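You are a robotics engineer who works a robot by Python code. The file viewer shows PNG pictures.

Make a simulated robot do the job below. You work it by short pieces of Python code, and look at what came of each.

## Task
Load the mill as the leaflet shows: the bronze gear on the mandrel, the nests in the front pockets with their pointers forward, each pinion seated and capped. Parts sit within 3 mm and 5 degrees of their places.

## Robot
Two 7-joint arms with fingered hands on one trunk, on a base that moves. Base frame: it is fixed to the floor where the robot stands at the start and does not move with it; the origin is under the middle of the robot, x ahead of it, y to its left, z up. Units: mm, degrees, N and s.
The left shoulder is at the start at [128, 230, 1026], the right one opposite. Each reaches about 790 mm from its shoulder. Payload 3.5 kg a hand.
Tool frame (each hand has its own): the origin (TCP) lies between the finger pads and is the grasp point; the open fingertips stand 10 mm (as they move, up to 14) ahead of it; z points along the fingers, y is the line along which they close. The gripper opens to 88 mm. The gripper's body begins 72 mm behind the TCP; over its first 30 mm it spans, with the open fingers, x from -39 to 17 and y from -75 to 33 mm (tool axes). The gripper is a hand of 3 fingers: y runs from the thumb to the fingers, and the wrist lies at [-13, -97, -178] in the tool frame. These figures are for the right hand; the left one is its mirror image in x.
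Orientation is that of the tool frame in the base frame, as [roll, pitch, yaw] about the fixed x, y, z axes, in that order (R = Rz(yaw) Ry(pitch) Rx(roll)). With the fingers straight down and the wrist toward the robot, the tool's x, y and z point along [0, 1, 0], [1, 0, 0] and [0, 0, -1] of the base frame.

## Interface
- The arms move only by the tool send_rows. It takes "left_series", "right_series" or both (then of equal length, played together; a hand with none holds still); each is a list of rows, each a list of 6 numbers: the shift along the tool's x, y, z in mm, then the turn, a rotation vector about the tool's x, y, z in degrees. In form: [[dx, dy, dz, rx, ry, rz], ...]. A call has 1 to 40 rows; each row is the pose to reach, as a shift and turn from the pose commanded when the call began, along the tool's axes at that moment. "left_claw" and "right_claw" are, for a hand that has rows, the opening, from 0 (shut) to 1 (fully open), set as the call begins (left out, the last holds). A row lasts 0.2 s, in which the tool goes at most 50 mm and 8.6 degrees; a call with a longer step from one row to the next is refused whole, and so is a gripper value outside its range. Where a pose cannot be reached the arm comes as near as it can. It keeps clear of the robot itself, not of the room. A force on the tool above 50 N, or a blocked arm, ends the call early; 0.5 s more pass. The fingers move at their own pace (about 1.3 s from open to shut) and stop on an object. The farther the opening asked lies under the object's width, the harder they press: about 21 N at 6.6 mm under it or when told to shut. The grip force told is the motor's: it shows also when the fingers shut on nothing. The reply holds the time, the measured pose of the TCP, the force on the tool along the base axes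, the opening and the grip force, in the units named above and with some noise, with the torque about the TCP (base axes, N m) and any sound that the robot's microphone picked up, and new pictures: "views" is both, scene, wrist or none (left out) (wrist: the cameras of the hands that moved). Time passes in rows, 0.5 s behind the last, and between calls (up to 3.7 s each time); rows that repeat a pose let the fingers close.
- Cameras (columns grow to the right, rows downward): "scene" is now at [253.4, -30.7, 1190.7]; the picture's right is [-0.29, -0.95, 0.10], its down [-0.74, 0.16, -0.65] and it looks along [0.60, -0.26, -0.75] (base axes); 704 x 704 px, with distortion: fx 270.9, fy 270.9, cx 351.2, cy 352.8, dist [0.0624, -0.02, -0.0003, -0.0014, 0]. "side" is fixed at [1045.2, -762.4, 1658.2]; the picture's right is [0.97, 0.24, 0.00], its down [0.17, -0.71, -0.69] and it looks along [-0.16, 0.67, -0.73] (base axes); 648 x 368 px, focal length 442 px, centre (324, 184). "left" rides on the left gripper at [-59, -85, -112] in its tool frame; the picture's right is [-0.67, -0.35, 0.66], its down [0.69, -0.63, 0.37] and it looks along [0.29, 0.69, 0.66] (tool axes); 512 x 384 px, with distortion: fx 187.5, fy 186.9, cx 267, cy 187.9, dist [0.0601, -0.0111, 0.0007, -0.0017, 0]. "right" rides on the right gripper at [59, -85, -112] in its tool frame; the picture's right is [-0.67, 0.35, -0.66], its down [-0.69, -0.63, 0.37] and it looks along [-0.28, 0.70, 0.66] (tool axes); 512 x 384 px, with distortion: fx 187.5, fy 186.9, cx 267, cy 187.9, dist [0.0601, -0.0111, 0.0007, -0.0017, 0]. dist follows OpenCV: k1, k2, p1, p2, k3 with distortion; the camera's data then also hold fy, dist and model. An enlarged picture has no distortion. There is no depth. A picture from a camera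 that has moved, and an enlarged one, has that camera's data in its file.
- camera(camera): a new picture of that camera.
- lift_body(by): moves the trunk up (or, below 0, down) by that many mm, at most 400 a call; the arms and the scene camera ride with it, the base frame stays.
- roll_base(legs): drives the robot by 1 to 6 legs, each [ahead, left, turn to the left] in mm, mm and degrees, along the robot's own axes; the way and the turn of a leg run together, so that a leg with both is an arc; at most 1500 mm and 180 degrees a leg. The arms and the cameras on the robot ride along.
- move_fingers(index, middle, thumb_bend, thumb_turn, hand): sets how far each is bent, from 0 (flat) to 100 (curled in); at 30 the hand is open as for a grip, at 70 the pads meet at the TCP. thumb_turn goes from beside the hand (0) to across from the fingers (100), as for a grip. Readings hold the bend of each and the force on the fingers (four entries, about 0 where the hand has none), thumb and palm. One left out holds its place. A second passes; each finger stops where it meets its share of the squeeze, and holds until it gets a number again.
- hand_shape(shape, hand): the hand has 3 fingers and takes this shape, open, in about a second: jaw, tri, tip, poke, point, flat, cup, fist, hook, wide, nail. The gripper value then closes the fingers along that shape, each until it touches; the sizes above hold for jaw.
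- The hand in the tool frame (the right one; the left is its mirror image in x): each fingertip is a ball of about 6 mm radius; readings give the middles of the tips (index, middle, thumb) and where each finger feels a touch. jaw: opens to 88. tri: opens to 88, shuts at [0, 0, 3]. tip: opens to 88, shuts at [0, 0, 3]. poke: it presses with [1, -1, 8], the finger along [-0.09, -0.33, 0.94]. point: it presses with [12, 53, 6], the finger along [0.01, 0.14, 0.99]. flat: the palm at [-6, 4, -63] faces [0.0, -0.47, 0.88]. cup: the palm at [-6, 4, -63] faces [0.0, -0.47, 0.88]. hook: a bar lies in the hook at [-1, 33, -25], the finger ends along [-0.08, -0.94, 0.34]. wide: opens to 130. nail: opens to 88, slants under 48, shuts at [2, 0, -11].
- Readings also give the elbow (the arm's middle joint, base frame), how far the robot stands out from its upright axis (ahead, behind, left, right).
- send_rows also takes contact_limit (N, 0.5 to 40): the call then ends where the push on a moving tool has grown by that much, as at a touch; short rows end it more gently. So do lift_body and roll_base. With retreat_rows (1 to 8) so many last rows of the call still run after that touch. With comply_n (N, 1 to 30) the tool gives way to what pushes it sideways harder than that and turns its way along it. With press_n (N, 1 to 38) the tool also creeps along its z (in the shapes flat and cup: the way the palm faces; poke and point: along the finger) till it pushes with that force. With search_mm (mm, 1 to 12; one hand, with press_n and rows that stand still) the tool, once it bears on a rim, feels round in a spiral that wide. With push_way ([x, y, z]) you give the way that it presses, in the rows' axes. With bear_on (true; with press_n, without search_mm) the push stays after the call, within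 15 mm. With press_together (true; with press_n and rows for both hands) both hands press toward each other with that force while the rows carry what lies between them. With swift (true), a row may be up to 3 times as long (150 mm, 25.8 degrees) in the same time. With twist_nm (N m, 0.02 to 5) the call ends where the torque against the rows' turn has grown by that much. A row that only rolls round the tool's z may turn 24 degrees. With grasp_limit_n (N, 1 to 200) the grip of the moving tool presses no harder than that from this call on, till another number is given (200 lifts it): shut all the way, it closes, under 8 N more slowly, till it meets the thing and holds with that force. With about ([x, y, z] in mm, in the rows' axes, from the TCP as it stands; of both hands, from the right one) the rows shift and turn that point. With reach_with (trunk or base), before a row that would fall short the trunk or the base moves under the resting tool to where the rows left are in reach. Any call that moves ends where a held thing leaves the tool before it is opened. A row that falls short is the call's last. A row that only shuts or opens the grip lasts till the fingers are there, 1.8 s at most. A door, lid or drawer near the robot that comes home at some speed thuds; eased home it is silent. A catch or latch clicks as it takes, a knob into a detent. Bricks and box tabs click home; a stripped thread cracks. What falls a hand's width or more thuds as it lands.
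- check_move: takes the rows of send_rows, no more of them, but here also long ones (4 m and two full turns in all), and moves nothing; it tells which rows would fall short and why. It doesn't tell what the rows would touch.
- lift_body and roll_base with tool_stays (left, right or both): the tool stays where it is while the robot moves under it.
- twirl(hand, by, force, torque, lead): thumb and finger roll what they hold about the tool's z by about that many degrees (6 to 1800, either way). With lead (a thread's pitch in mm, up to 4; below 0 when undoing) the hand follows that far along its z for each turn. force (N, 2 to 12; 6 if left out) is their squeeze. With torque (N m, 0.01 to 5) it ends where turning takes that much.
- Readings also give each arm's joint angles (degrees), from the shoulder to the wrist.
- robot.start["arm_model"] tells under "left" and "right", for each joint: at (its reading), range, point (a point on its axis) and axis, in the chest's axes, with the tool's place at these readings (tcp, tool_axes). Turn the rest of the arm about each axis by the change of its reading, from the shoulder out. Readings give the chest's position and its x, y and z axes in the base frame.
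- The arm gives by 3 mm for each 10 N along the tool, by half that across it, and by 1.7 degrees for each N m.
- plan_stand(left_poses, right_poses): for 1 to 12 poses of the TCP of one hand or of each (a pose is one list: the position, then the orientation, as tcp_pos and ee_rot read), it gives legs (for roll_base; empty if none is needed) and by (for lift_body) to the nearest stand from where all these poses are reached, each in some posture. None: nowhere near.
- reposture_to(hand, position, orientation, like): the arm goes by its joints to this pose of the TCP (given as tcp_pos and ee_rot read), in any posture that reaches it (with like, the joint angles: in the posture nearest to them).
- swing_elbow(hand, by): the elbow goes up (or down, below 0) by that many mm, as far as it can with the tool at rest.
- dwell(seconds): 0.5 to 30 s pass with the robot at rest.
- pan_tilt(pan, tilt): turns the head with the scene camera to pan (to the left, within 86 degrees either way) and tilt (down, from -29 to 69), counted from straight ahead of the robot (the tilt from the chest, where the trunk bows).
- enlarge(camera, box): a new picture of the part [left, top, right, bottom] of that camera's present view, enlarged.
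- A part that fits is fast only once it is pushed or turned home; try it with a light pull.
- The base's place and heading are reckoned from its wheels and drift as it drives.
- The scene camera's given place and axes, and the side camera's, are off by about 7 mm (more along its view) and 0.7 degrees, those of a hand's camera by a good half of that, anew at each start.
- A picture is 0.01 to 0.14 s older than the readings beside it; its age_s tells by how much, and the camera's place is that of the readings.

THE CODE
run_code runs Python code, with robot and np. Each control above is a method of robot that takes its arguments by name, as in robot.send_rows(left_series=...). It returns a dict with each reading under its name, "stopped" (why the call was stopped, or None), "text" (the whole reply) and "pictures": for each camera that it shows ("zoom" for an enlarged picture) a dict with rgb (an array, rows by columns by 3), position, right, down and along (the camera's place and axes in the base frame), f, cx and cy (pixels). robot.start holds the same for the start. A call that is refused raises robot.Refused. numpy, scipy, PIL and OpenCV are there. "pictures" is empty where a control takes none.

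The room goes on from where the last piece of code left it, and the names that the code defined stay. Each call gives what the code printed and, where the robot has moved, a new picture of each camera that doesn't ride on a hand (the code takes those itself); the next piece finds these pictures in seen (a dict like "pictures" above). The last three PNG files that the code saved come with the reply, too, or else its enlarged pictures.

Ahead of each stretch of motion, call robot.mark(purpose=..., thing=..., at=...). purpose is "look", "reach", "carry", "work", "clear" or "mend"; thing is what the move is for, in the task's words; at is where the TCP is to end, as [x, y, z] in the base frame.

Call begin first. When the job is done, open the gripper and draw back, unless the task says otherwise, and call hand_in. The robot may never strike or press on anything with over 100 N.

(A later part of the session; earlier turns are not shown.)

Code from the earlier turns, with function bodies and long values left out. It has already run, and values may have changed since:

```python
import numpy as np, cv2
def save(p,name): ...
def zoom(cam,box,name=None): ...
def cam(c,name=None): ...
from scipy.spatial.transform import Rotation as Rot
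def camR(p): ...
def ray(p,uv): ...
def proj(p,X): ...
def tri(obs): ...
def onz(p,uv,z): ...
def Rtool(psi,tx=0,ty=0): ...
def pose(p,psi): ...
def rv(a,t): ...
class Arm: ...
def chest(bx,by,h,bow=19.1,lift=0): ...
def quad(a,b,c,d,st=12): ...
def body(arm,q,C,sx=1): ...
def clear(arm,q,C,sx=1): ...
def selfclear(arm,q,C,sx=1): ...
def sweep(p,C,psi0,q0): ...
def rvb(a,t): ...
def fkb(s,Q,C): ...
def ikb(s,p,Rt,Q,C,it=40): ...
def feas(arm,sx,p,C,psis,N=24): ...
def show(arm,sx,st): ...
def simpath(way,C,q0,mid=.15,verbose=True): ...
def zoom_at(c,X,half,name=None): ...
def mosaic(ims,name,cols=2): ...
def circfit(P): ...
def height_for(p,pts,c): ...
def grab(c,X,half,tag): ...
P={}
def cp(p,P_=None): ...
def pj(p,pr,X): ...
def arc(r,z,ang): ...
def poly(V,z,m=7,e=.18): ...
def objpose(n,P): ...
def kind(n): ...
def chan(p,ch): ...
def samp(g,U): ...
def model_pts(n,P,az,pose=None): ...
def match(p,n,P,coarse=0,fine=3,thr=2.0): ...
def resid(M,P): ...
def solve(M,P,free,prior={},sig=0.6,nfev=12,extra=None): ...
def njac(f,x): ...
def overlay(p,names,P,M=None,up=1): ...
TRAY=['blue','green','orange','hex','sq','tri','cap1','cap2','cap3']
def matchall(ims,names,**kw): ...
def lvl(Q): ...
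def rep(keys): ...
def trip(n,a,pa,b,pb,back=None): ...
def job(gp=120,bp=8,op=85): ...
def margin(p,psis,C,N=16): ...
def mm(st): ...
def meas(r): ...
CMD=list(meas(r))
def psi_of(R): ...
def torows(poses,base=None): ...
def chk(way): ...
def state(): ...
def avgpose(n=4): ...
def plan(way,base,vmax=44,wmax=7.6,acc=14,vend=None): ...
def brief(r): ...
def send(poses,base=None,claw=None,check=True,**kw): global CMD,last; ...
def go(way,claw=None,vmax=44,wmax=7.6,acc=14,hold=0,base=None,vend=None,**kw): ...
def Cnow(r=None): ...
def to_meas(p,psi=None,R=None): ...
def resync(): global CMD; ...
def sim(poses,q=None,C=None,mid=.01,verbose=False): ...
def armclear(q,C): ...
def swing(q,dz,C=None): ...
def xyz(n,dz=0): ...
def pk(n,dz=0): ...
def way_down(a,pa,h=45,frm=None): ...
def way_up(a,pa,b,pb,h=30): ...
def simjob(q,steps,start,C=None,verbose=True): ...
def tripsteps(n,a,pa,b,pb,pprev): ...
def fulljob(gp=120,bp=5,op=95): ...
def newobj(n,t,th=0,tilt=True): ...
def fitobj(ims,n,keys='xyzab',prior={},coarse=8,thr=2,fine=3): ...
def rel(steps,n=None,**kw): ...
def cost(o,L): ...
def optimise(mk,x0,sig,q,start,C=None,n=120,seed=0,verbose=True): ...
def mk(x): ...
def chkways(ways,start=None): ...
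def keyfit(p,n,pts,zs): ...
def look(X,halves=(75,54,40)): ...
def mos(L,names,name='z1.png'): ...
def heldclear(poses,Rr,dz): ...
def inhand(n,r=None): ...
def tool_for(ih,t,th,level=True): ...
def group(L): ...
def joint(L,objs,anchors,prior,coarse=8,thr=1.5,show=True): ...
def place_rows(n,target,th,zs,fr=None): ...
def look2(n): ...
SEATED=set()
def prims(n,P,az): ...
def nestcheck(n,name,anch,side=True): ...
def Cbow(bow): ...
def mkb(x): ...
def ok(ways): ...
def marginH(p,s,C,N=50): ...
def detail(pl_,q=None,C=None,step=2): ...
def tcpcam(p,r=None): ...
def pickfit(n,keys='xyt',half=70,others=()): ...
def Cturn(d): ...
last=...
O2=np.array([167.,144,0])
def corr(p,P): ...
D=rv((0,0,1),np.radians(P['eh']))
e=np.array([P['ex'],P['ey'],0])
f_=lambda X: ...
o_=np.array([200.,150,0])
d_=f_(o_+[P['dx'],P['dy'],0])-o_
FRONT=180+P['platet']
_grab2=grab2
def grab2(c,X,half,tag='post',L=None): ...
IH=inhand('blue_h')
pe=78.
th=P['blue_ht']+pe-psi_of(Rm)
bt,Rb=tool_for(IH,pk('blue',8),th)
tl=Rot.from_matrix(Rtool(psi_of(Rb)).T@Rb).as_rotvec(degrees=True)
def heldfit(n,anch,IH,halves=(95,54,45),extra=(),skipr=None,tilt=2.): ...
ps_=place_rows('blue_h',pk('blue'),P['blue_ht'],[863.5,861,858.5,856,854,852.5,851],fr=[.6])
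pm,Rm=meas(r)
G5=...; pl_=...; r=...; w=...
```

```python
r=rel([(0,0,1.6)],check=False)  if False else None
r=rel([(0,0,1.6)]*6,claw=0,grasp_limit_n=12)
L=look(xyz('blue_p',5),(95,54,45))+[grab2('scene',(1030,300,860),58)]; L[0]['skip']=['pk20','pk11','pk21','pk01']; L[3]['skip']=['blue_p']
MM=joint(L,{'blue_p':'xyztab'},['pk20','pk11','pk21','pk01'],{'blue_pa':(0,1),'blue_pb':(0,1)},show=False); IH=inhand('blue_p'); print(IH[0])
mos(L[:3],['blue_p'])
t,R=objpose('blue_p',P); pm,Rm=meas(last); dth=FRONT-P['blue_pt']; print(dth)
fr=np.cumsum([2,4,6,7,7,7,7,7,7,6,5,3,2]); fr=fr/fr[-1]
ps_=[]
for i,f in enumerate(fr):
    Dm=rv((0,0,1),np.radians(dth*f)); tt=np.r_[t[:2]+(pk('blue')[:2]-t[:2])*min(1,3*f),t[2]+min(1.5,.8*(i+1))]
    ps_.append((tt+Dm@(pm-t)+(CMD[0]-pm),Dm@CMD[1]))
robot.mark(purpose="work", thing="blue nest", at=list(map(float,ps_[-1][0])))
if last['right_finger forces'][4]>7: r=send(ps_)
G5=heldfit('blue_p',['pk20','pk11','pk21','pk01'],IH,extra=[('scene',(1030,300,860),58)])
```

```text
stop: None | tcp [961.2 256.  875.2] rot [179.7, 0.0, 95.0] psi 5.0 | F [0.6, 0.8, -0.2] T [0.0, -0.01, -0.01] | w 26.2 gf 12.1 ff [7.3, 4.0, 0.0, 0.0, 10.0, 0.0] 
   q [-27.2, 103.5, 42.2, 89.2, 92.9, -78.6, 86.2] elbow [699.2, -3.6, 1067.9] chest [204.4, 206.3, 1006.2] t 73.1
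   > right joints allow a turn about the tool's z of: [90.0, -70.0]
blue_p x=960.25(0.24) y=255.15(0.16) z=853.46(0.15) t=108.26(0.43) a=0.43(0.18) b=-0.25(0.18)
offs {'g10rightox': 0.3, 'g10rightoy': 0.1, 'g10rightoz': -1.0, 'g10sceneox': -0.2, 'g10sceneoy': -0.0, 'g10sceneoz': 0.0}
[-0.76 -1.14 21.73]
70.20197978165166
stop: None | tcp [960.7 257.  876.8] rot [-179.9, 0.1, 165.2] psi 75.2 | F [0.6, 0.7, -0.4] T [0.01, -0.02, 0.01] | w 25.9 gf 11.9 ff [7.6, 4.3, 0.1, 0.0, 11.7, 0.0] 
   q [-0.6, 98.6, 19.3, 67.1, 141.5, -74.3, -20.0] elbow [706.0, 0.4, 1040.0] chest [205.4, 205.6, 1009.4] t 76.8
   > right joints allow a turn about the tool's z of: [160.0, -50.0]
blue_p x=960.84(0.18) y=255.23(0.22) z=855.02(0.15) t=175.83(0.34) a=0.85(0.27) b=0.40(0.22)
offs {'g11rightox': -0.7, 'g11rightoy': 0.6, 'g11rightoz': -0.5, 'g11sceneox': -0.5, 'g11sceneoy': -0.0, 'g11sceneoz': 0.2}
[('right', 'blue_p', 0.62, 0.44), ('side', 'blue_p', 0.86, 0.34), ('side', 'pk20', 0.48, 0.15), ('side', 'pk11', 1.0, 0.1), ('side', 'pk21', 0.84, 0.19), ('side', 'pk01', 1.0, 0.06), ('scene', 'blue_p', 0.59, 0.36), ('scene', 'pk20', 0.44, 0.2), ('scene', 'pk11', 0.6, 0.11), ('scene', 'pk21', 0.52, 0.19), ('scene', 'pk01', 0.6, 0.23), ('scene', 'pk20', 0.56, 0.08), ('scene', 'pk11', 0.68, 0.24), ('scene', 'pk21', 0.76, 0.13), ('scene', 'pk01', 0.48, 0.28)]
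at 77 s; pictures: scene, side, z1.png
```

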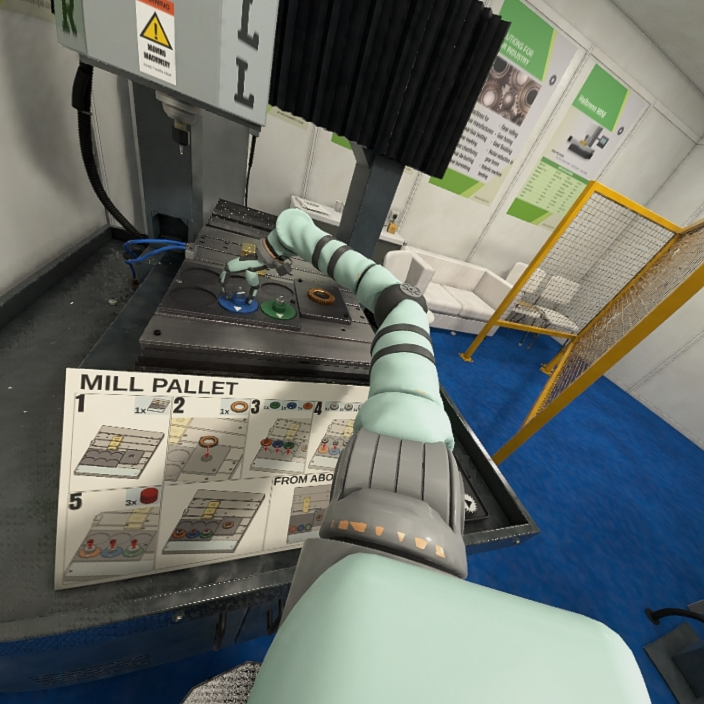

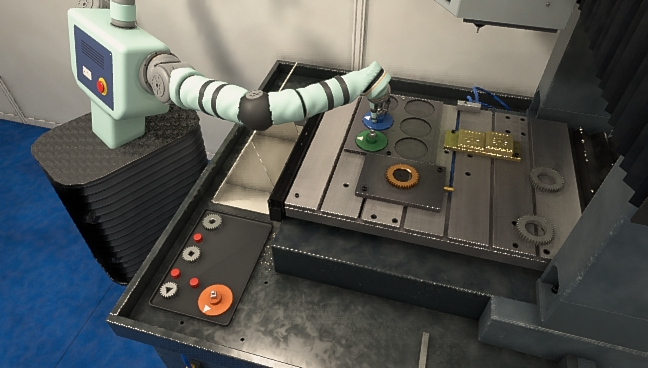

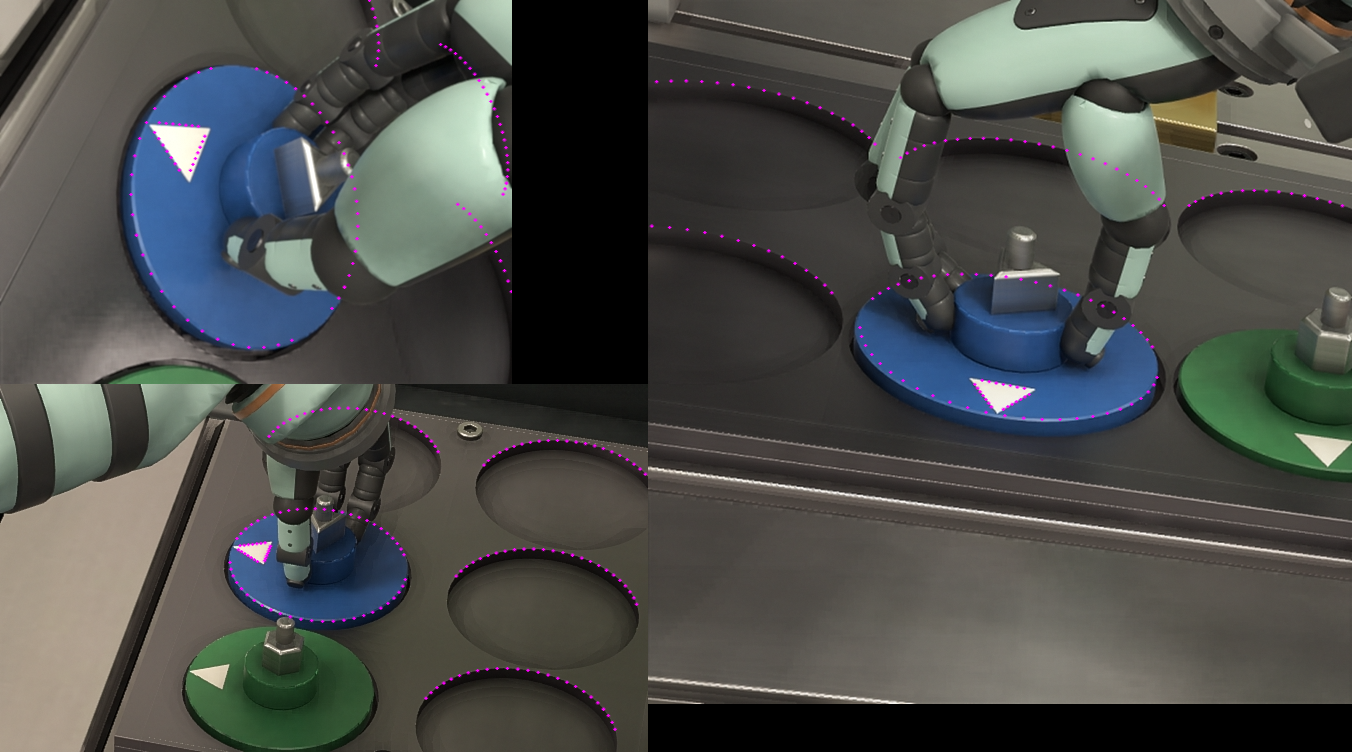

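```python
P['blue_pa']*=.3;P['blue_pb']*=.3
ps_=place_rows('blue_p',pk('blue'),FRONT+.2,[854.8,854.2,853.2],fr=[.6])
r=send(ps_)
def release(thing,claw=.6,up=42,dpsi=-4,hold=3):
    robot.mark(purpose="clear", thing=thing, at=list(map(float,CMD[0]+[0,0,up])))
    p0=CMD[0].copy(); R0=CMD[1].copy()
    u=plan([(p0+[0,0,up/2],psi_of(R0)),(p0+[-3,-3,up],psi_of(R0)+dpsi)],CMD,acc=9)
    return send([(p0,R0)]*hold+u,claw=claw)
r=release('blue nest')
P['blue_pt']=FRONT;P['blue_pz']=853.6
G5=nestcheck('blue_p','blue',['pk20','pk11','pk21','pk01'])
```

```text
stop: None | tcp [959.9 257.  875.5] rot [-179.9, 0.3, 168.2] psi 78.2 | F [0.2, -0.2, 1.1] T [-0.01, 0.03, 0.01] | w 26.1 gf 11.9 ff [8.0, 5.0, 0.0, 0.0, 12.4, 0.0] 
   q [4.4, 97.1, 17.6, 65.8, 141.4, -78.6, -21.4] elbow [706.6, 2.0, 1032.0] chest [205.2, 205.2, 1005.8] t 77.8
   > right joints allow a turn about the tool's z of: [160.0, -40.0]
stop: None | tcp [955.7 255.8 917.3] rot [179.8, 0.3, 164.0] psi 74.0 | F [-0.1, -0.3, -0.2] T [0.03, -0.02, -0.04] | w 52.4 gf 0.1 ff [0.0, 0.0, 0.0, 0.0, 0.1, 0.0] 
   q [-1.9, 98.2, 30.4, 66.9, 138.7, -83.3, -11.9] elbow [702.3, -3.7, 1040.8] chest [205.1, 205.2, 1005.8] t 80.8
   > right joints allow a turn about the tool's z of: [160.0, -10.0]
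blue_p x=960.76(0.17) y=255.71(0.19) z=853.46(0.14) t=179.37(0.35) a=0.31(0.20) b=-0.30(0.17)
offs {'g12rightox': 1.2, 'g12rightoy': -0.6, 'g12rightoz': -0.1, 'g12sceneox': 0.0, 'g12sceneoy': 0.0, 'g12sceneoz': -0.2}
[('right', 'blue_p', 0.83, 0.3), ('side', 'blue_p', 0.9, 0.32), ('side', 'pk20', 0.72, 0.22), ('side', 'pk11', 1.0, 0.1), ('side', 'pk21', 0.88, 0.23), ('side', 'pk01', 1.0, 0.12), ('scene', 'blue_p', 0.76, 0.25), ('scene', 'pk20', 0.44, 0.14), ('scene', 'pk11', 0.72, 0.11), ('scene', 'pk21', 0.64, 0.33), ('scene', 'pk01', 0.6, 0.18), ('scene', 'pk20', 0.48, 0.13), ('scene', 'pk11', 0.72, 0.07), ('scene', 'pk21', 0.8, 0.24), ('scene', 'pk01', 1.0, 0.25)]
pocket [960.98 255.38 858.97] 178.4575953836665
at 81 s; pictures: scene, side, z1.png
```

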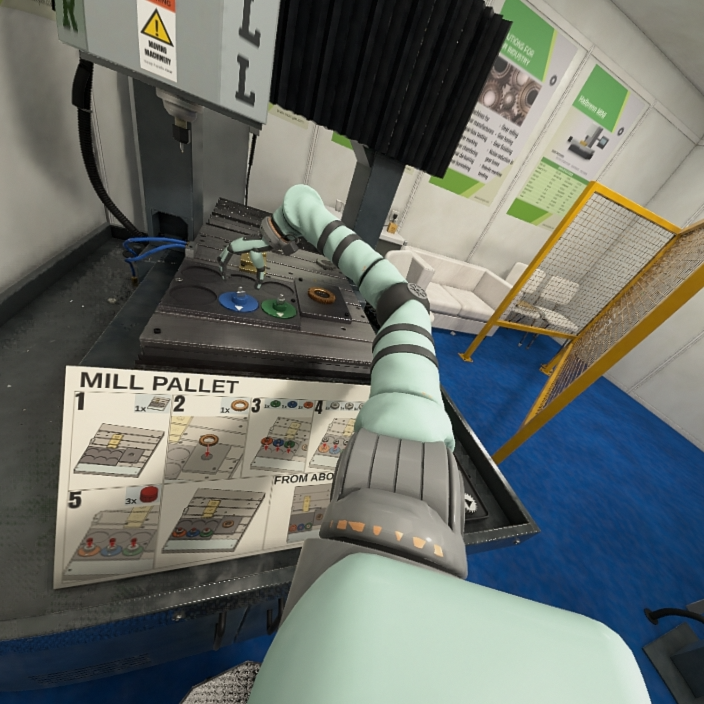

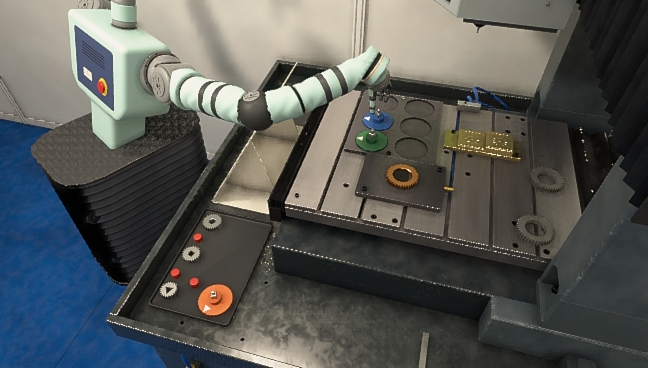

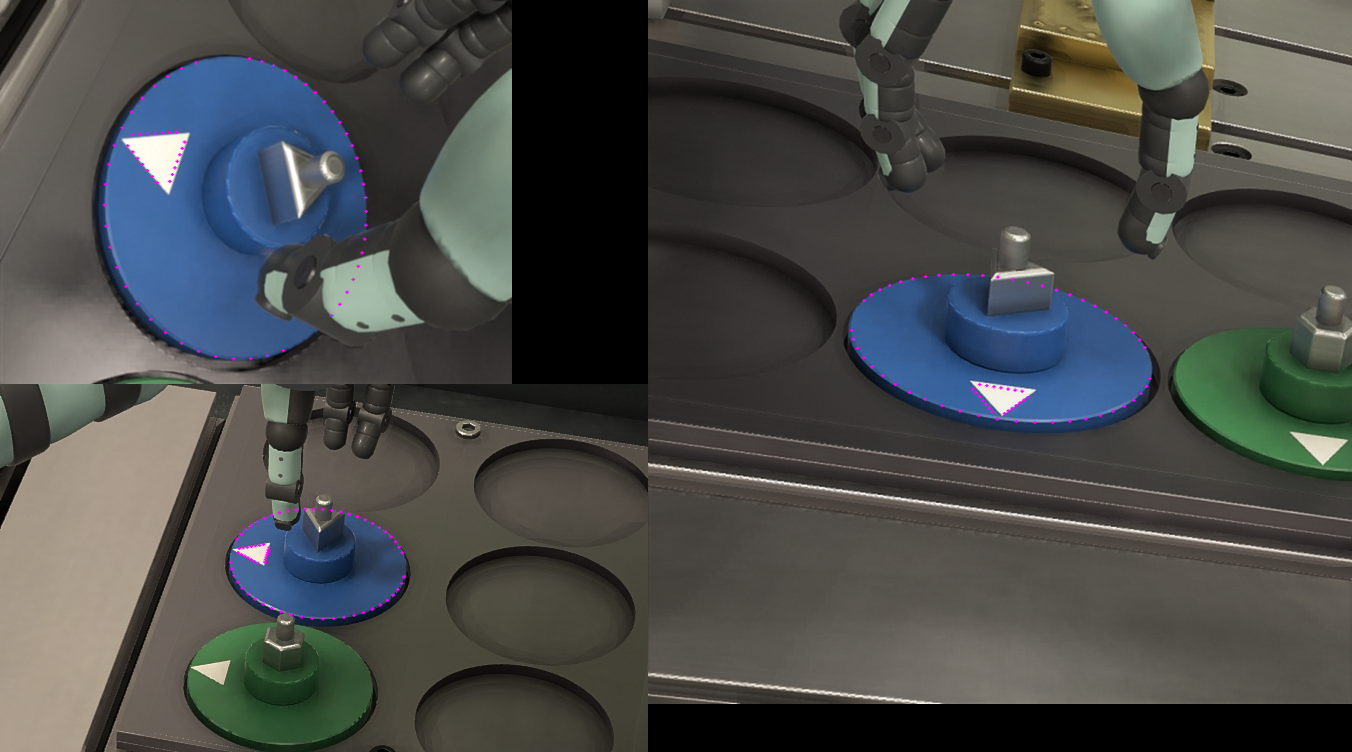

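```python
a=xyz('orange',20.6); b=pk('orange',16); dO=FRONT-P['oranget']-360; print(dO)
resync()
def mko(x):
    gp=x[0]; pb=gp+dO
    return [[((885,140+x[1],945),50+x[2]),((790+x[3],-70+x[4],930),42+x[5]),((690,-230+x[6],830),58+x[7]),(a+[2,4,72],gp-8),(a+[0,0,42],gp),(a,gp)],
            [(a+[0,0,30],gp),((680,-240+x[8],800),62+x[9]),((765+x[10],-105+x[11],920),40+x[12]),((860,130+x[13],950),32+x[14]),(b+[-30,-25,48],pb+3),(b+[0,0,14],pb),(b,pb)]]
xo=optimise(mko,[92]+[0]*14,[8,20,10,20,20,10,15,10,15,10,15,20,10,20,10],last['right_joint angles'],CMD)
W=mko(xo); print(chkways(W))
```

```text
-70.36179934019214
best 57.8 [ 76.3 -29.    1.6  15.1  32.7 -15.2   0.9  -3.4  -2.8  -3.5   8.9 -14.6  -8.   -0.    0.8]
  n=21 err 0 clr 41@2 self 157 marg 10/j6@18 [ -27.   33.  103.   48.  132. -153.  -55.] [ 477. -150.  848.]
  n=24 err 0 clr 34@23 self 154 marg 11/j6@0 [-55. 124.  61.  75.  99. -70.  87.] [ 708.   91. 1100.]
every row is in reach
at 81 s; pictures: scene, side
```

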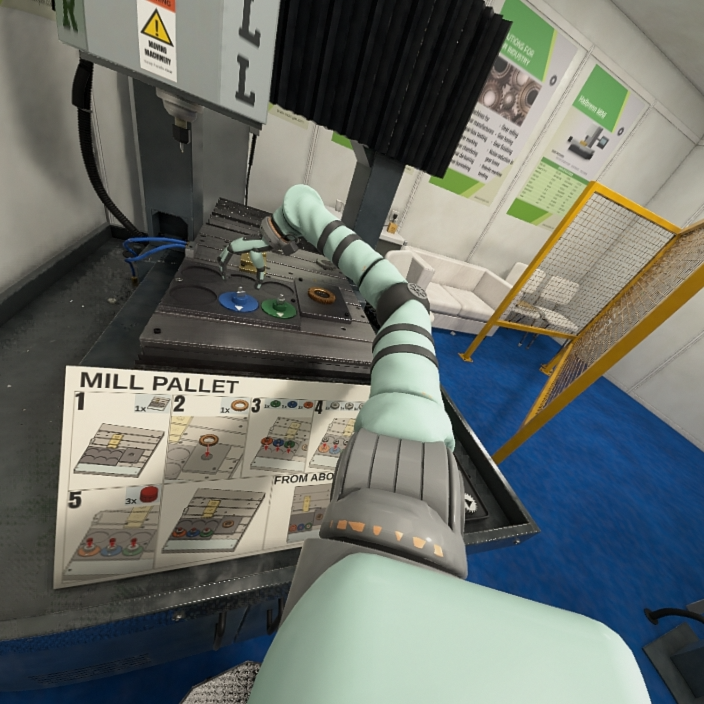

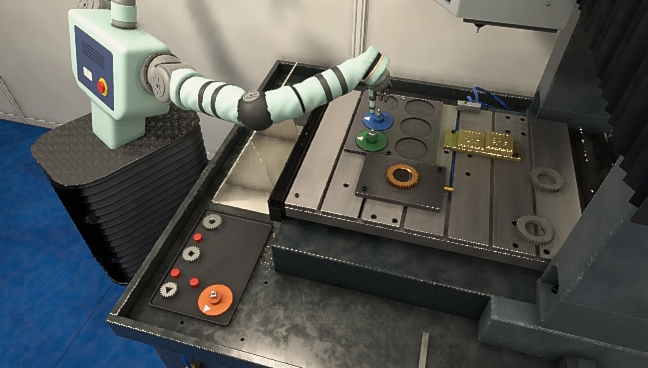

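```python
robot.mark(purpose="reach", thing="orange nest", at=list(map(float,a)))
gp=float(xo[0]); r=go(W[0][:-1])
def pickfit(n,keys='xyt',half=70):
    L=[grab2('right',xyz(n,10),half)]; newobj(n+'_s',xyz(n),P[n+'t'],tilt=False)
    MM=fitobj(L,n+'_s',keys,coarse=14); print('shift',xyz(n+'_s')-xyz(n))
    L+=[grab2('side',xyz(n,5),54)]
    mosaic([overlay(p,[n+'_s'],P) for p in L],'z1.png'); return L
G5=pickfit('orange')
```

```text
rows 20
stop: None | tcp [ 654.1 -288.7  705.3] rot [-179.9, -0.2, 166.5] psi 76.5 | F [0.1, 0.3, 0.4] T [-0.03, -0.03, -0.01] | w 52.4 gf 0.1 ff [0.1, 0.0, 0.0, 0.0, 0.1, 0.1] 
   q [-38.7, 31.9, 88.2, 52.5, 144.8, -141.1, -58.2] elbow [448.7, -174.7, 890.7] chest [204.2, 204.7, 1007.1] t 85.4
   > right joints allow a turn about the tool's z of: [260.0, -150.0]
orange_s x=653.89(0.12) y=-288.88(0.10) t=-111.77(0.37) [('right', np.float64(0.93), 0.6)]
shift [ 1.02 -1.21  0.  ]
at 85 s; pictures: scene, side, z1.png
```

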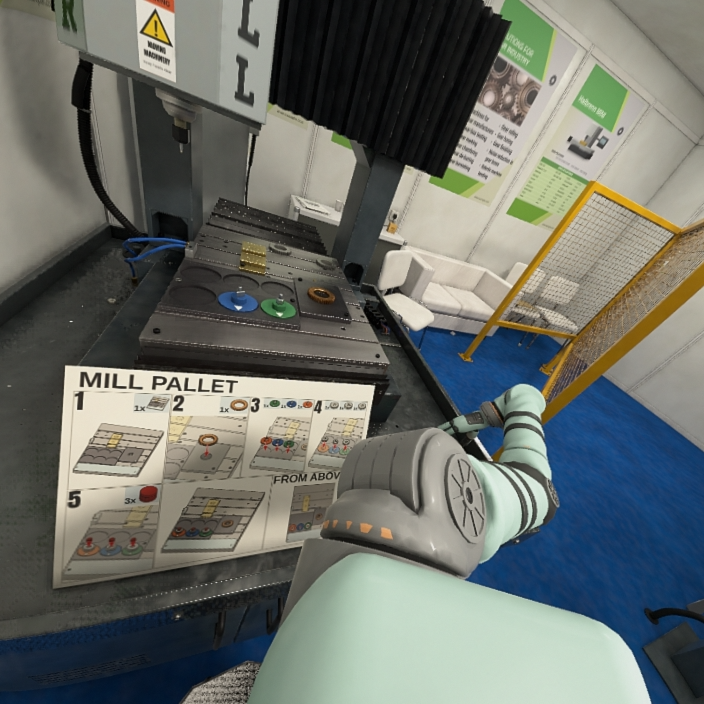

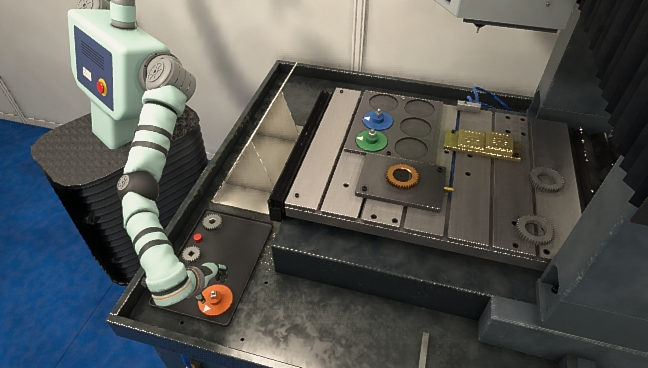

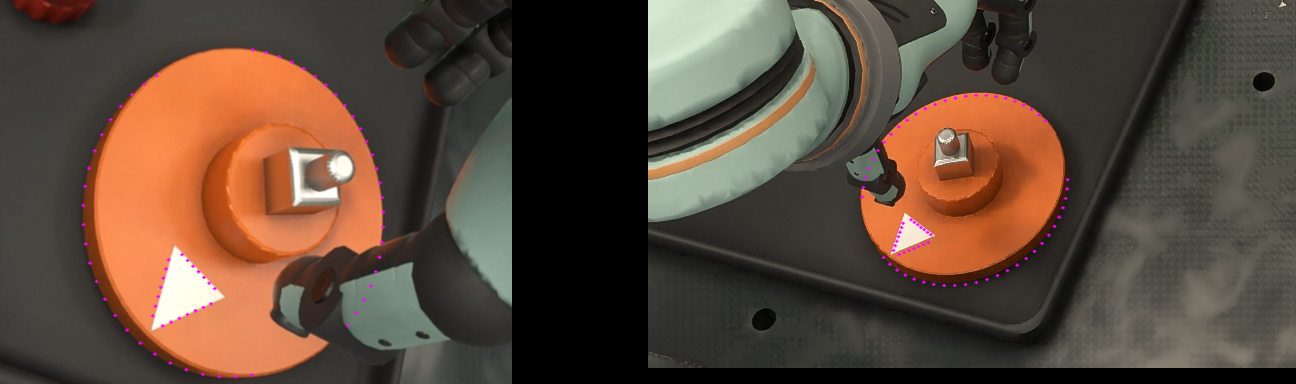

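```python
resync()
g=xyz('orange_s',21)-Rtool(gp)@[-1.8,-1.0,0]
r=go([(g+[0,0,20],gp),(g,gp)],vmax=12,acc=5)
r=rel([(0,0,0)],claw=0,grasp_limit_n=12); print(r['right_fingertips'])
L=[grab2('right',xyz('orange',8),95),grab2('side',xyz('orange',8),54)]
newobj('orange_h',xyz('orange_s'),P['oranget'])
MM=joint(L,{'orange_h':'xyztab'},[],{'orange_ha':(0,1.),'orange_hb':(0,1.),'orange_hz':(P['orangez'],.5)})
IH=inhand('orange_h'); IH=(IH[0]*.5+.5*np.array([-1.2,-1.2,21.5]),IH[1]); print(IH[0])
if r['right_finger forces'][4]>7 and 22<r['right_grip_width']<31:
    bt,Rb=tool_for(IH,pk('orange',8),FRONT,False); pb=psi_of(Rb); resync()
    w=list(W[1][:-3]); w[0]=(CMD[0]+[0,0,30],gp); w+=[(bt+[-30,-25,36],pb+3),(bt,pb)]
    pl_=plan(w,CMD); o,q=sim(pl_); print(o[:,0].max(),o[:,1].min(),o[:,3].min(),q.round(),heldclear(pl_,42,21).round())
    print([(round(float(np.linalg.norm(p_[:2]-pk('blue')[:2]))),round(p_[2]-21)) for p_,_ in pl_[-9:]])
```

```text
rows 6
stop: None | tcp [ 652.5 -288.8  665. ] rot [-179.9, 0.2, 166.4] psi 76.4 | F [-0.4, -0.8, -0.3] T [-0.02, 0.02, -0.03] | w 52.4 gf 0.1 ff [0.0, 0.1, 0.0, 0.0, 0.0, 0.0] 
   q [-33.6, 32.0, 89.8, 47.3, 135.4, -138.0, -65.9] elbow [461.2, -162.3, 869.2] chest [204.0, 204.3, 1007.2] t 87.7
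   > right joints allow a turn about the tool's z of: [260.0, -140.0]
stop: None | tcp [ 652.3 -288.4  665.3] rot [-180.0, 0.2, 166.4] psi 76.4 | F [-0.6, 0.4, 0.3] T [0.0, 0.0, 0.04] | w 27.2 gf 10.9 ff [5.3, 1.9, 0.0, 0.0, 7.4, 0.0] 
   q [-33.6, 31.8, 89.7, 47.6, 135.5, -138.0, -65.7] elbow [464.5, -165.7, 869.1] chest [204.0, 204.3, 1007.2] t 89.2
   > right joints allow a turn about the tool's z of: [260.0, -140.0]
[[5.8, 18.9, 2.9], [-9.4, 18.1, 2.7], [-1.1, -21.8, 2.5]]
orange_h x=652.81(0.29) y=-288.81(0.28) z=643.82(0.45) t=-111.50(0.37) a=-0.61(0.41) b=0.15(0.58)
offs {'g13rightox': 1.0, 'g13rightoy': 1.5, 'g13rightoz': -0.6}
[('right', 'orange_h', 0.7, 0.27), ('side', 'orange_h', 0.69, 0.15)]
[-0.86 -0.74 21.49]
0.0018081401539742441 47.63823473569287 3.300334301356699 [-63. 123.  73.  73.  98. -74.  86.] [149. 137. 115.  94.  86.  82.  58.  41.  43.  53.  61.  67.  72.  71.  69.  69.  67.  63.  56.  47.  30.  14.   8.]
[(181, 929), (140, 929), (102, 927), (71, 923), (56, 916), (67, 907), (82, 890), (90, 874), (93, 867)]
at 89 s; pictures: scene, side, 419_zoom.png, 421_zoom.png
```

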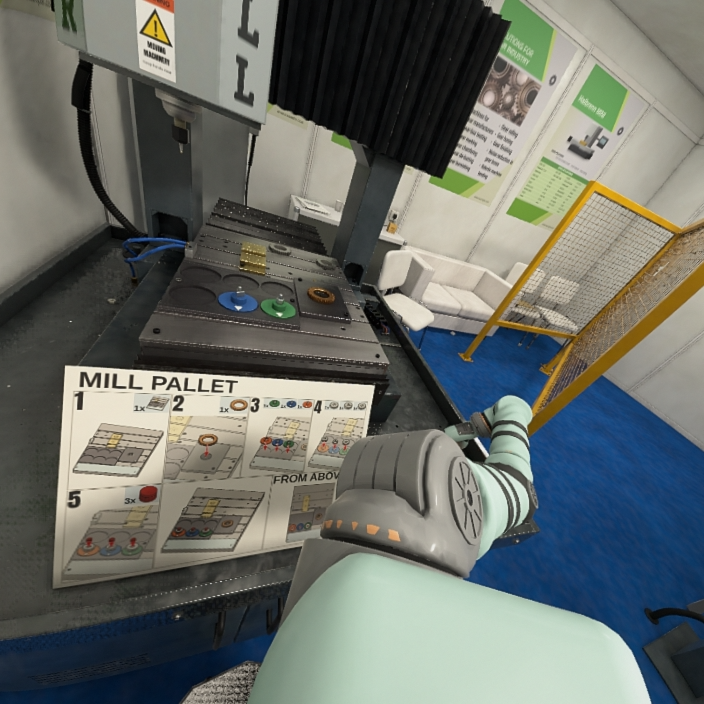

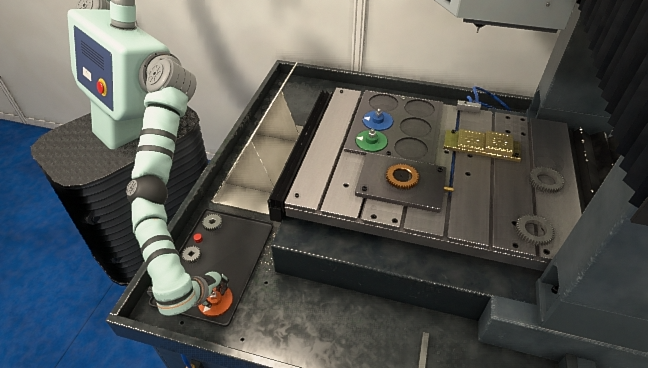

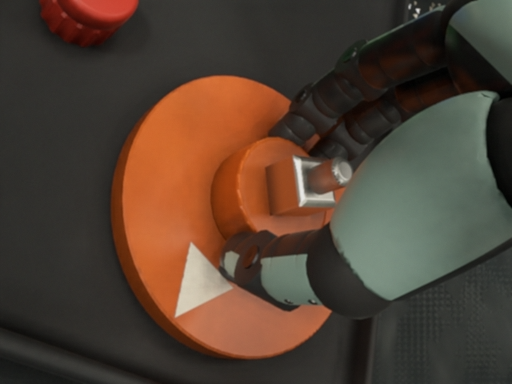

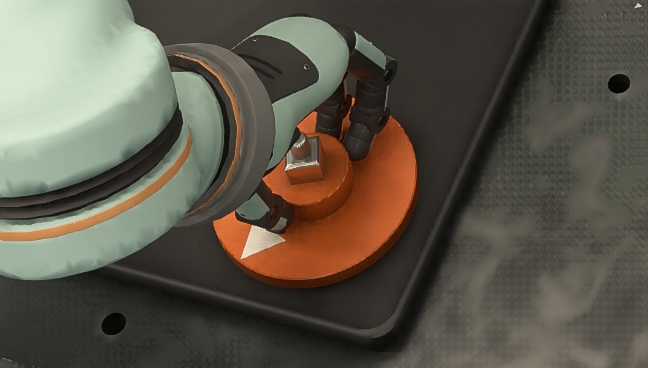

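```python
robot.mark(purpose="carry", thing="orange nest", at=list(map(float,pk('orange',16))))
r=go(w)
G5=heldfit('orange_h',['pk11','pk21','pk01'],IH,extra=[('scene',(1030,260,860),58),('side',(1020,260,860),54)])
print(pk('orange'),FRONT,inhand('orange_h')[0])
```

```text
rows 23
stop: None | tcp [966.9 346.4 889.6] rot [179.9, -0.4, 96.1] psi 6.1 | F [-0.9, -0.3, -2.2] T [0.01, 0.01, -0.02] | w 24.8 gf 11.3 ff [7.7, 4.4, 0.0, 0.0, 11.1, 0.1] 
   q [-47.0, 122.7, 54.9, 75.0, 101.6, -71.3, 85.8] elbow [704.0, 84.6, 1110.2] chest [205.5, 206.3, 1006.4] t 94.9
   > right joints allow a turn about the tool's z of: [50.0, -70.0]
orange_h x=965.40(0.21) y=346.07(0.23) z=867.54(0.15) t=174.63(0.29) a=0.94(0.17) b=0.35(0.15)
offs {'g14rightox': 0.5, 'g14rightoy': -0.1, 'g14rightoz': -0.2, 'g14sceneox': 0.3, 'g14sceneoy': 0.1, 'g14sceneoz': -0.2}
[('right', 'orange_h', 0.73, 0.43), ('side', 'orange_h', 0.8, 0.22), ('side', 'pk11', 1.0, 0.1), ('side', 'pk21', 1.0, 0.12), ('scene', 'orange_h', 0.93, 0.19), ('scene', 'pk21', 0.56, 0.16), ('scene', 'pk11', 1.0, 0.05), ('scene', 'pk21', 0.56, 0.12), ('scene', 'pk01', 1.0, 0.21), ('side', 'pk11', 1.0, 0.08), ('side', 'pk21', 1.0, 0.17), ('side', 'pk01', 1.0, 0.07)]
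[963.45 347.24 858.97] 178.4575953836665 [-0.32 -1.56 22.06]
at 95 s; pictures: scene, side, z1.png
```

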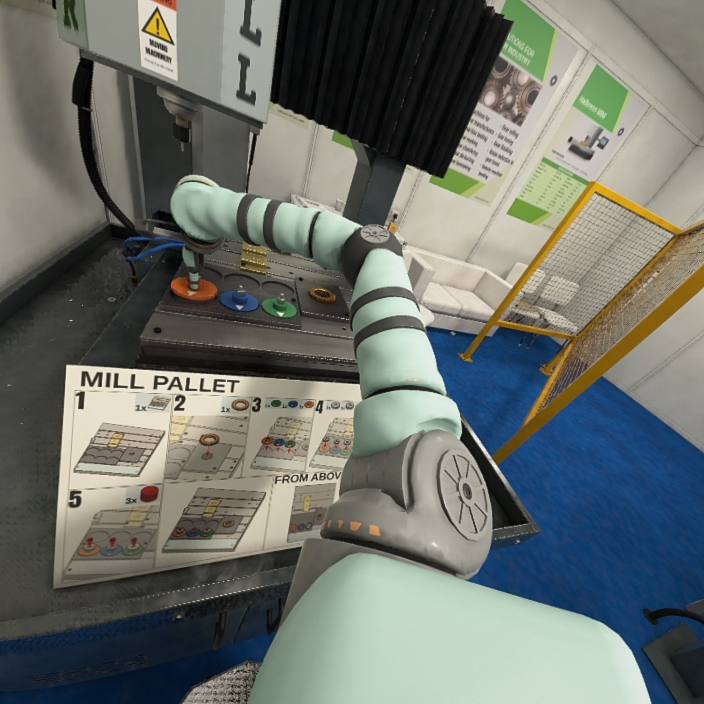

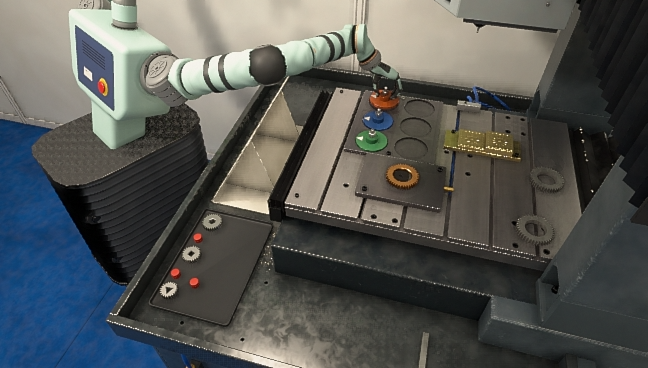

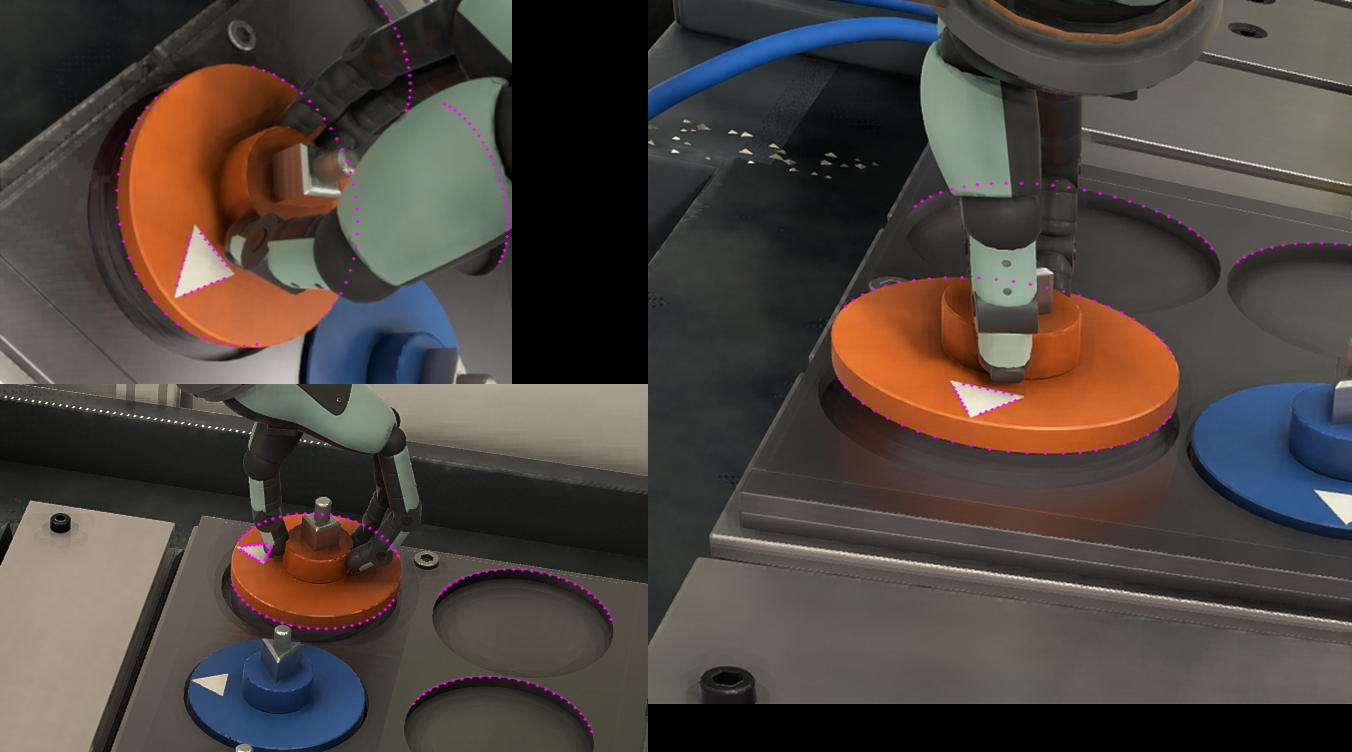

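```python
IH=inhand('orange_h')
ps_=place_rows('orange_h',pk('orange'),FRONT,[866,863.5,861,858.5,856,854,852.5],fr=[.45,.85])
r=send(ps_,contact_limit=4)
SEATED.add('orange_p')
G5=heldfit('orange_p',['pk11','pk21','pk01'],IH,extra=[('scene',(1030,260,860),58),('side',(1020,260,860),54)])
print(pk('orange'),FRONT)
```

```text
stop: None | tcp [965.3 349.6 876.9] rot [179.8, 0.6, 100.0] psi 10.0 | F [0.5, 0.4, 1.0] T [-0.03, 0.0, 0.0] | w 24.8 gf 11.8 ff [8.0, 4.9, 0.0, 0.0, 11.1, 0.0] 
   q [-48.3, 122.7, 54.1, 76.1, 100.1, -67.2, 82.2] elbow [705.5, 84.2, 1104.1] chest [205.3, 206.3, 1006.5] t 96.5
   > right joints allow a turn about the tool's z of: [60.0, -60.0]
orange_p x=963.32(0.24) y=347.41(0.25) z=853.50(0.18) t=177.47(0.57) a=0.39(0.21) b=-0.39(0.19)
offs {'g15rightox': 0.2, 'g15rightoy': -1.1, 'g15rightoz': -1.3, 'g15sceneox': 0.3, 'g15sceneoy': 0.0, 'g15sceneoz': -0.3}
[('right', 'orange_p', 0.46, 0.37), ('side', 'orange_p', 0.77, 0.35), ('side', 'pk11', 1.0, 0.09), ('side', 'pk21', 1.0, 0.17), ('scene', 'orange_p', 0.73, 0.24), ('scene', 'pk21', 0.52, 0.17), ('scene', 'pk11', 1.0, 0.06), ('scene', 'pk21', 0.56, 0.11), ('scene', 'pk01', 1.0, 0.21), ('side', 'pk11', 1.0, 0.08), ('side', 'pk21', 1.0, 0.17), ('side', 'pk01', 1.0, 0.05)]
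[963.45 347.24 858.97] 178.4575953836665
at 97 s; pictures: scene, side, z1.png
```

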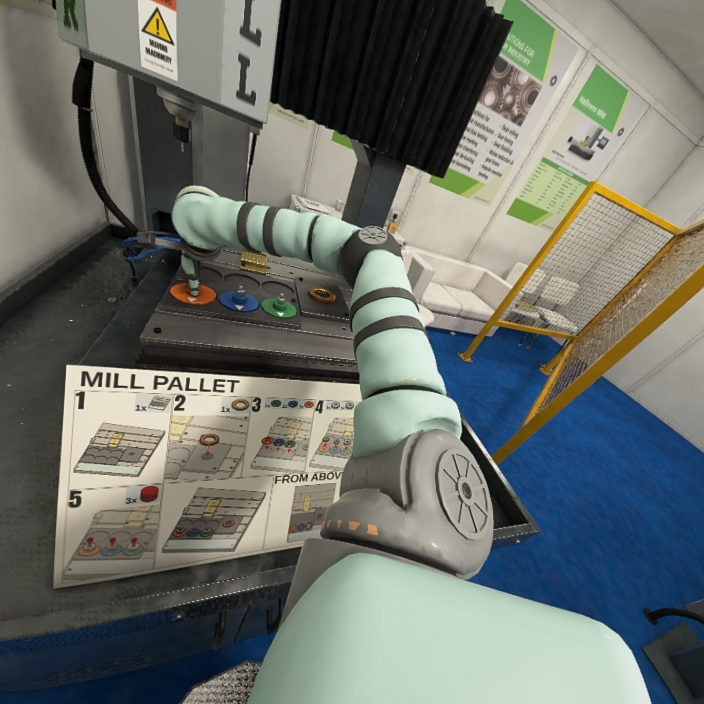

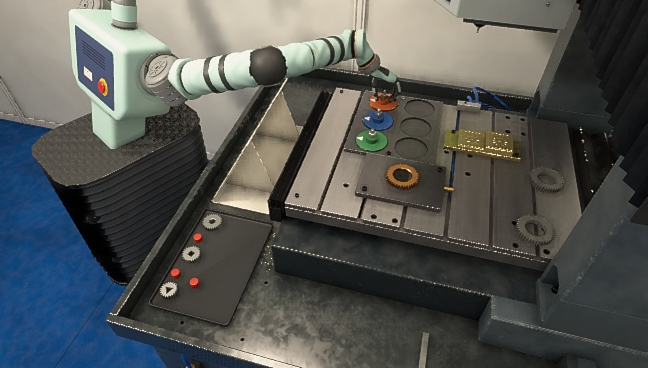

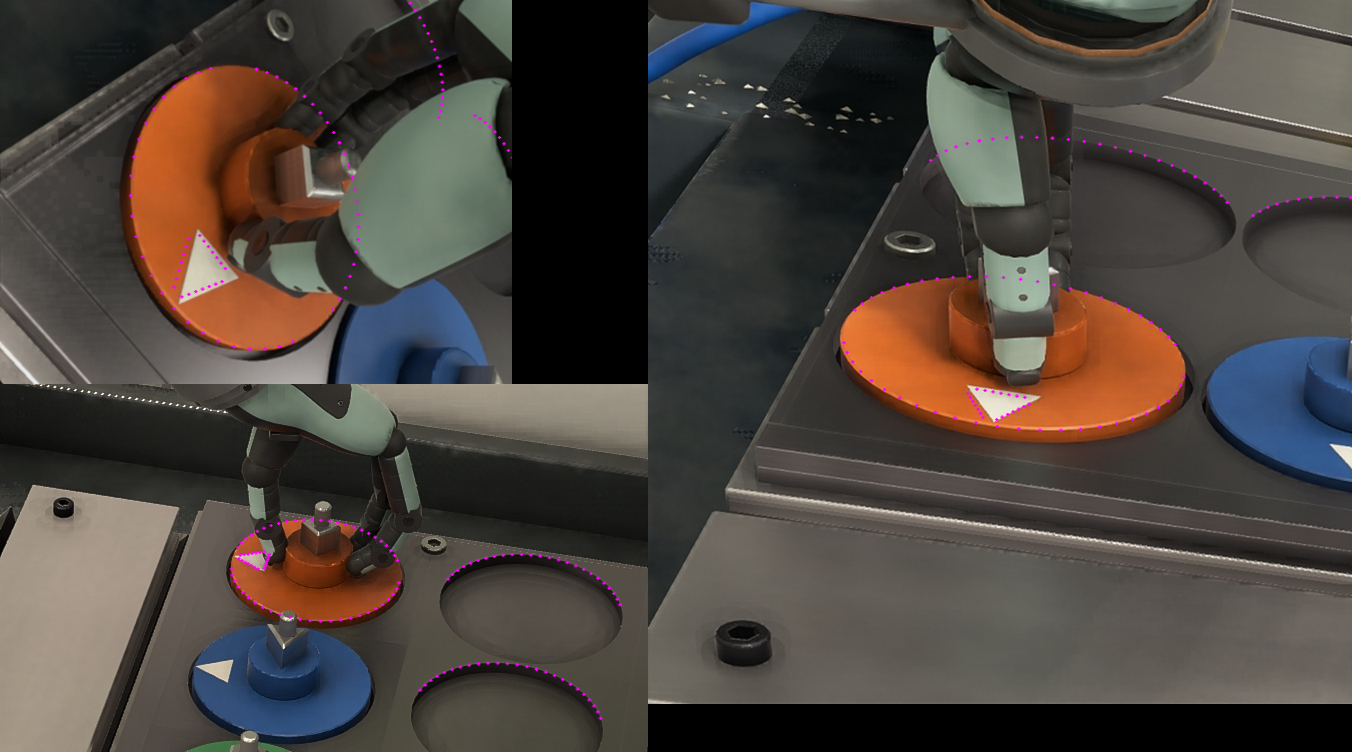

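```python
r=release('orange nest',claw=.8,dpsi=5)
G5=nestcheck('orange_p','orange',['pk11','pk21','pk01'])
P['green_pz']=853.5;P['green_pa']=P['green_pb']=0.
# pinion headings: hole corners against key corners
KEY={'hex':('green_p',30,60),'tri':('blue_p',90,120),'sq':('orange_p',0,90)}
def turns(n):
    nest,off,per=KEY[n]; d=(P[nest+'t']+off-P[n+'t'])%per; return [d-2*per,d-per,d]
for n in KEY: print(n,xyz(n),P[n+'t'],np.round(turns(n),1))
a=xyz('hex',11.5); b=xyz('green_p',35); resync()
def mkp(x,d):
    gp=x[0]; pb=gp+d
    return [[((885,200+x[1],950),20+x[2]),((780+x[3],-80+x[4],930),35+x[5]),((650+x[15],-170+x[6],820),50+x[7]),(a+[8+x[16],-22+x[17],70],gp-5),(a+[0,0,32],gp),(a,gp)],
            [(a+[0,0,25],gp),(a+[22+x[16],-45+x[17],85],gp-5),((660+x[15],-165+x[8],820),52+x[9]),((765+x[10],-105+x[11],925),42+x[12]),((b[0]-85,b[1]*.45+x[13],950),(pb+42)/2+x[14]),(b+[-15,-15,48],pb),(b+[0,0,28],pb),(b,pb)]]
sg=[8,20,10,20,20,10,15,10,15,10,15,20,10,20,10,15,8,10]
d=turns('hex')[1]; print(d)
xh=optimise(lambda x:mkp(x,d),[85]+[0]*17,sg,last['right_joint angles'],CMD,n=150)
W=mkp(xh,d); print(chkways(W))
```

```text
stop: None | tcp [962.3 347.  916.9] rot [-179.9, -0.2, 104.8] psi 14.8 | F [1.3, -0.7, 0.1] T [-0.04, -0.01, 0.0] | w 68.5 gf 0.1 ff [0.1, 0.0, 0.0, 0.1, 0.0, 0.0] 
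   q [-43.1, 119.7, 56.3, 75.6, 104.2, -71.5, 73.9] elbow [703.5, 71.1, 1109.0] chest [205.2, 206.2, 1006.4] t 99.6
   > right joints allow a turn about the tool's z of: [60.0, -60.0]
orange_p x=963.17(0.17) y=347.27(0.23) z=853.76(0.15) t=179.00(0.33) a=0.70(0.21) b=0.31(0.17)
offs {'g16rightox': -0.2, 'g16rightoy': -1.1, 'g16rightoz': -0.6, 'g16sceneox': 0.0, 'g16sceneoy': 0.1, 'g16sceneoz': -0.1}
[('right', 'orange_p', 0.63, 0.19), ('side', 'orange_p', 0.94, 0.32), ('side', 'pk11', 1.0, 0.1), ('side', 'pk21', 1.0, 0.16), ('scene', 'orange_p', 0.8, 0.41), ('scene', 'pk21', 0.56, 0.17), ('scene', 'pk11', 1.0, 0.07), ('scene', 'pk21', 0.6, 0.14), ('scene', 'pk01', 1.0, 0.26)]
pocket [963.45 347.24 858.97] 178.4575953836665
hex [544.02 -59.03 644.7 ] 43.28048673996692 [-75. -15.  45.]
tri [ 527.32 -291.82  644.78] 33.81147451498829 [-124.4   -4.4  115.6]
sq [ 534.6  -177.06  644.78] 26.98504561353658 [-118.  -28.   62.]
-14.983313529622478
best 157.7 [101.    7.9  20.   18.3  12.9  -0.1   9.5  -8.7   4.4   6.6  -9.9  10.7  -1.   30.6   6.3  28.5  16.   20. ]
  n=27 err 0 clr 17@26 self 21 marg 10/j5@22 [ -30.   -6.   77.  120.  146. -149.  -39.] [301. -75. 792.]
  n=23 err 0 clr 18@0 self 23 marg 8/j5@20 [-18.  95.  40.  57. 154. -94. -35.] [ 694.  -26. 1033.]
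every row is in reach
at 100 s; pictures: scene, side, z1.png
```

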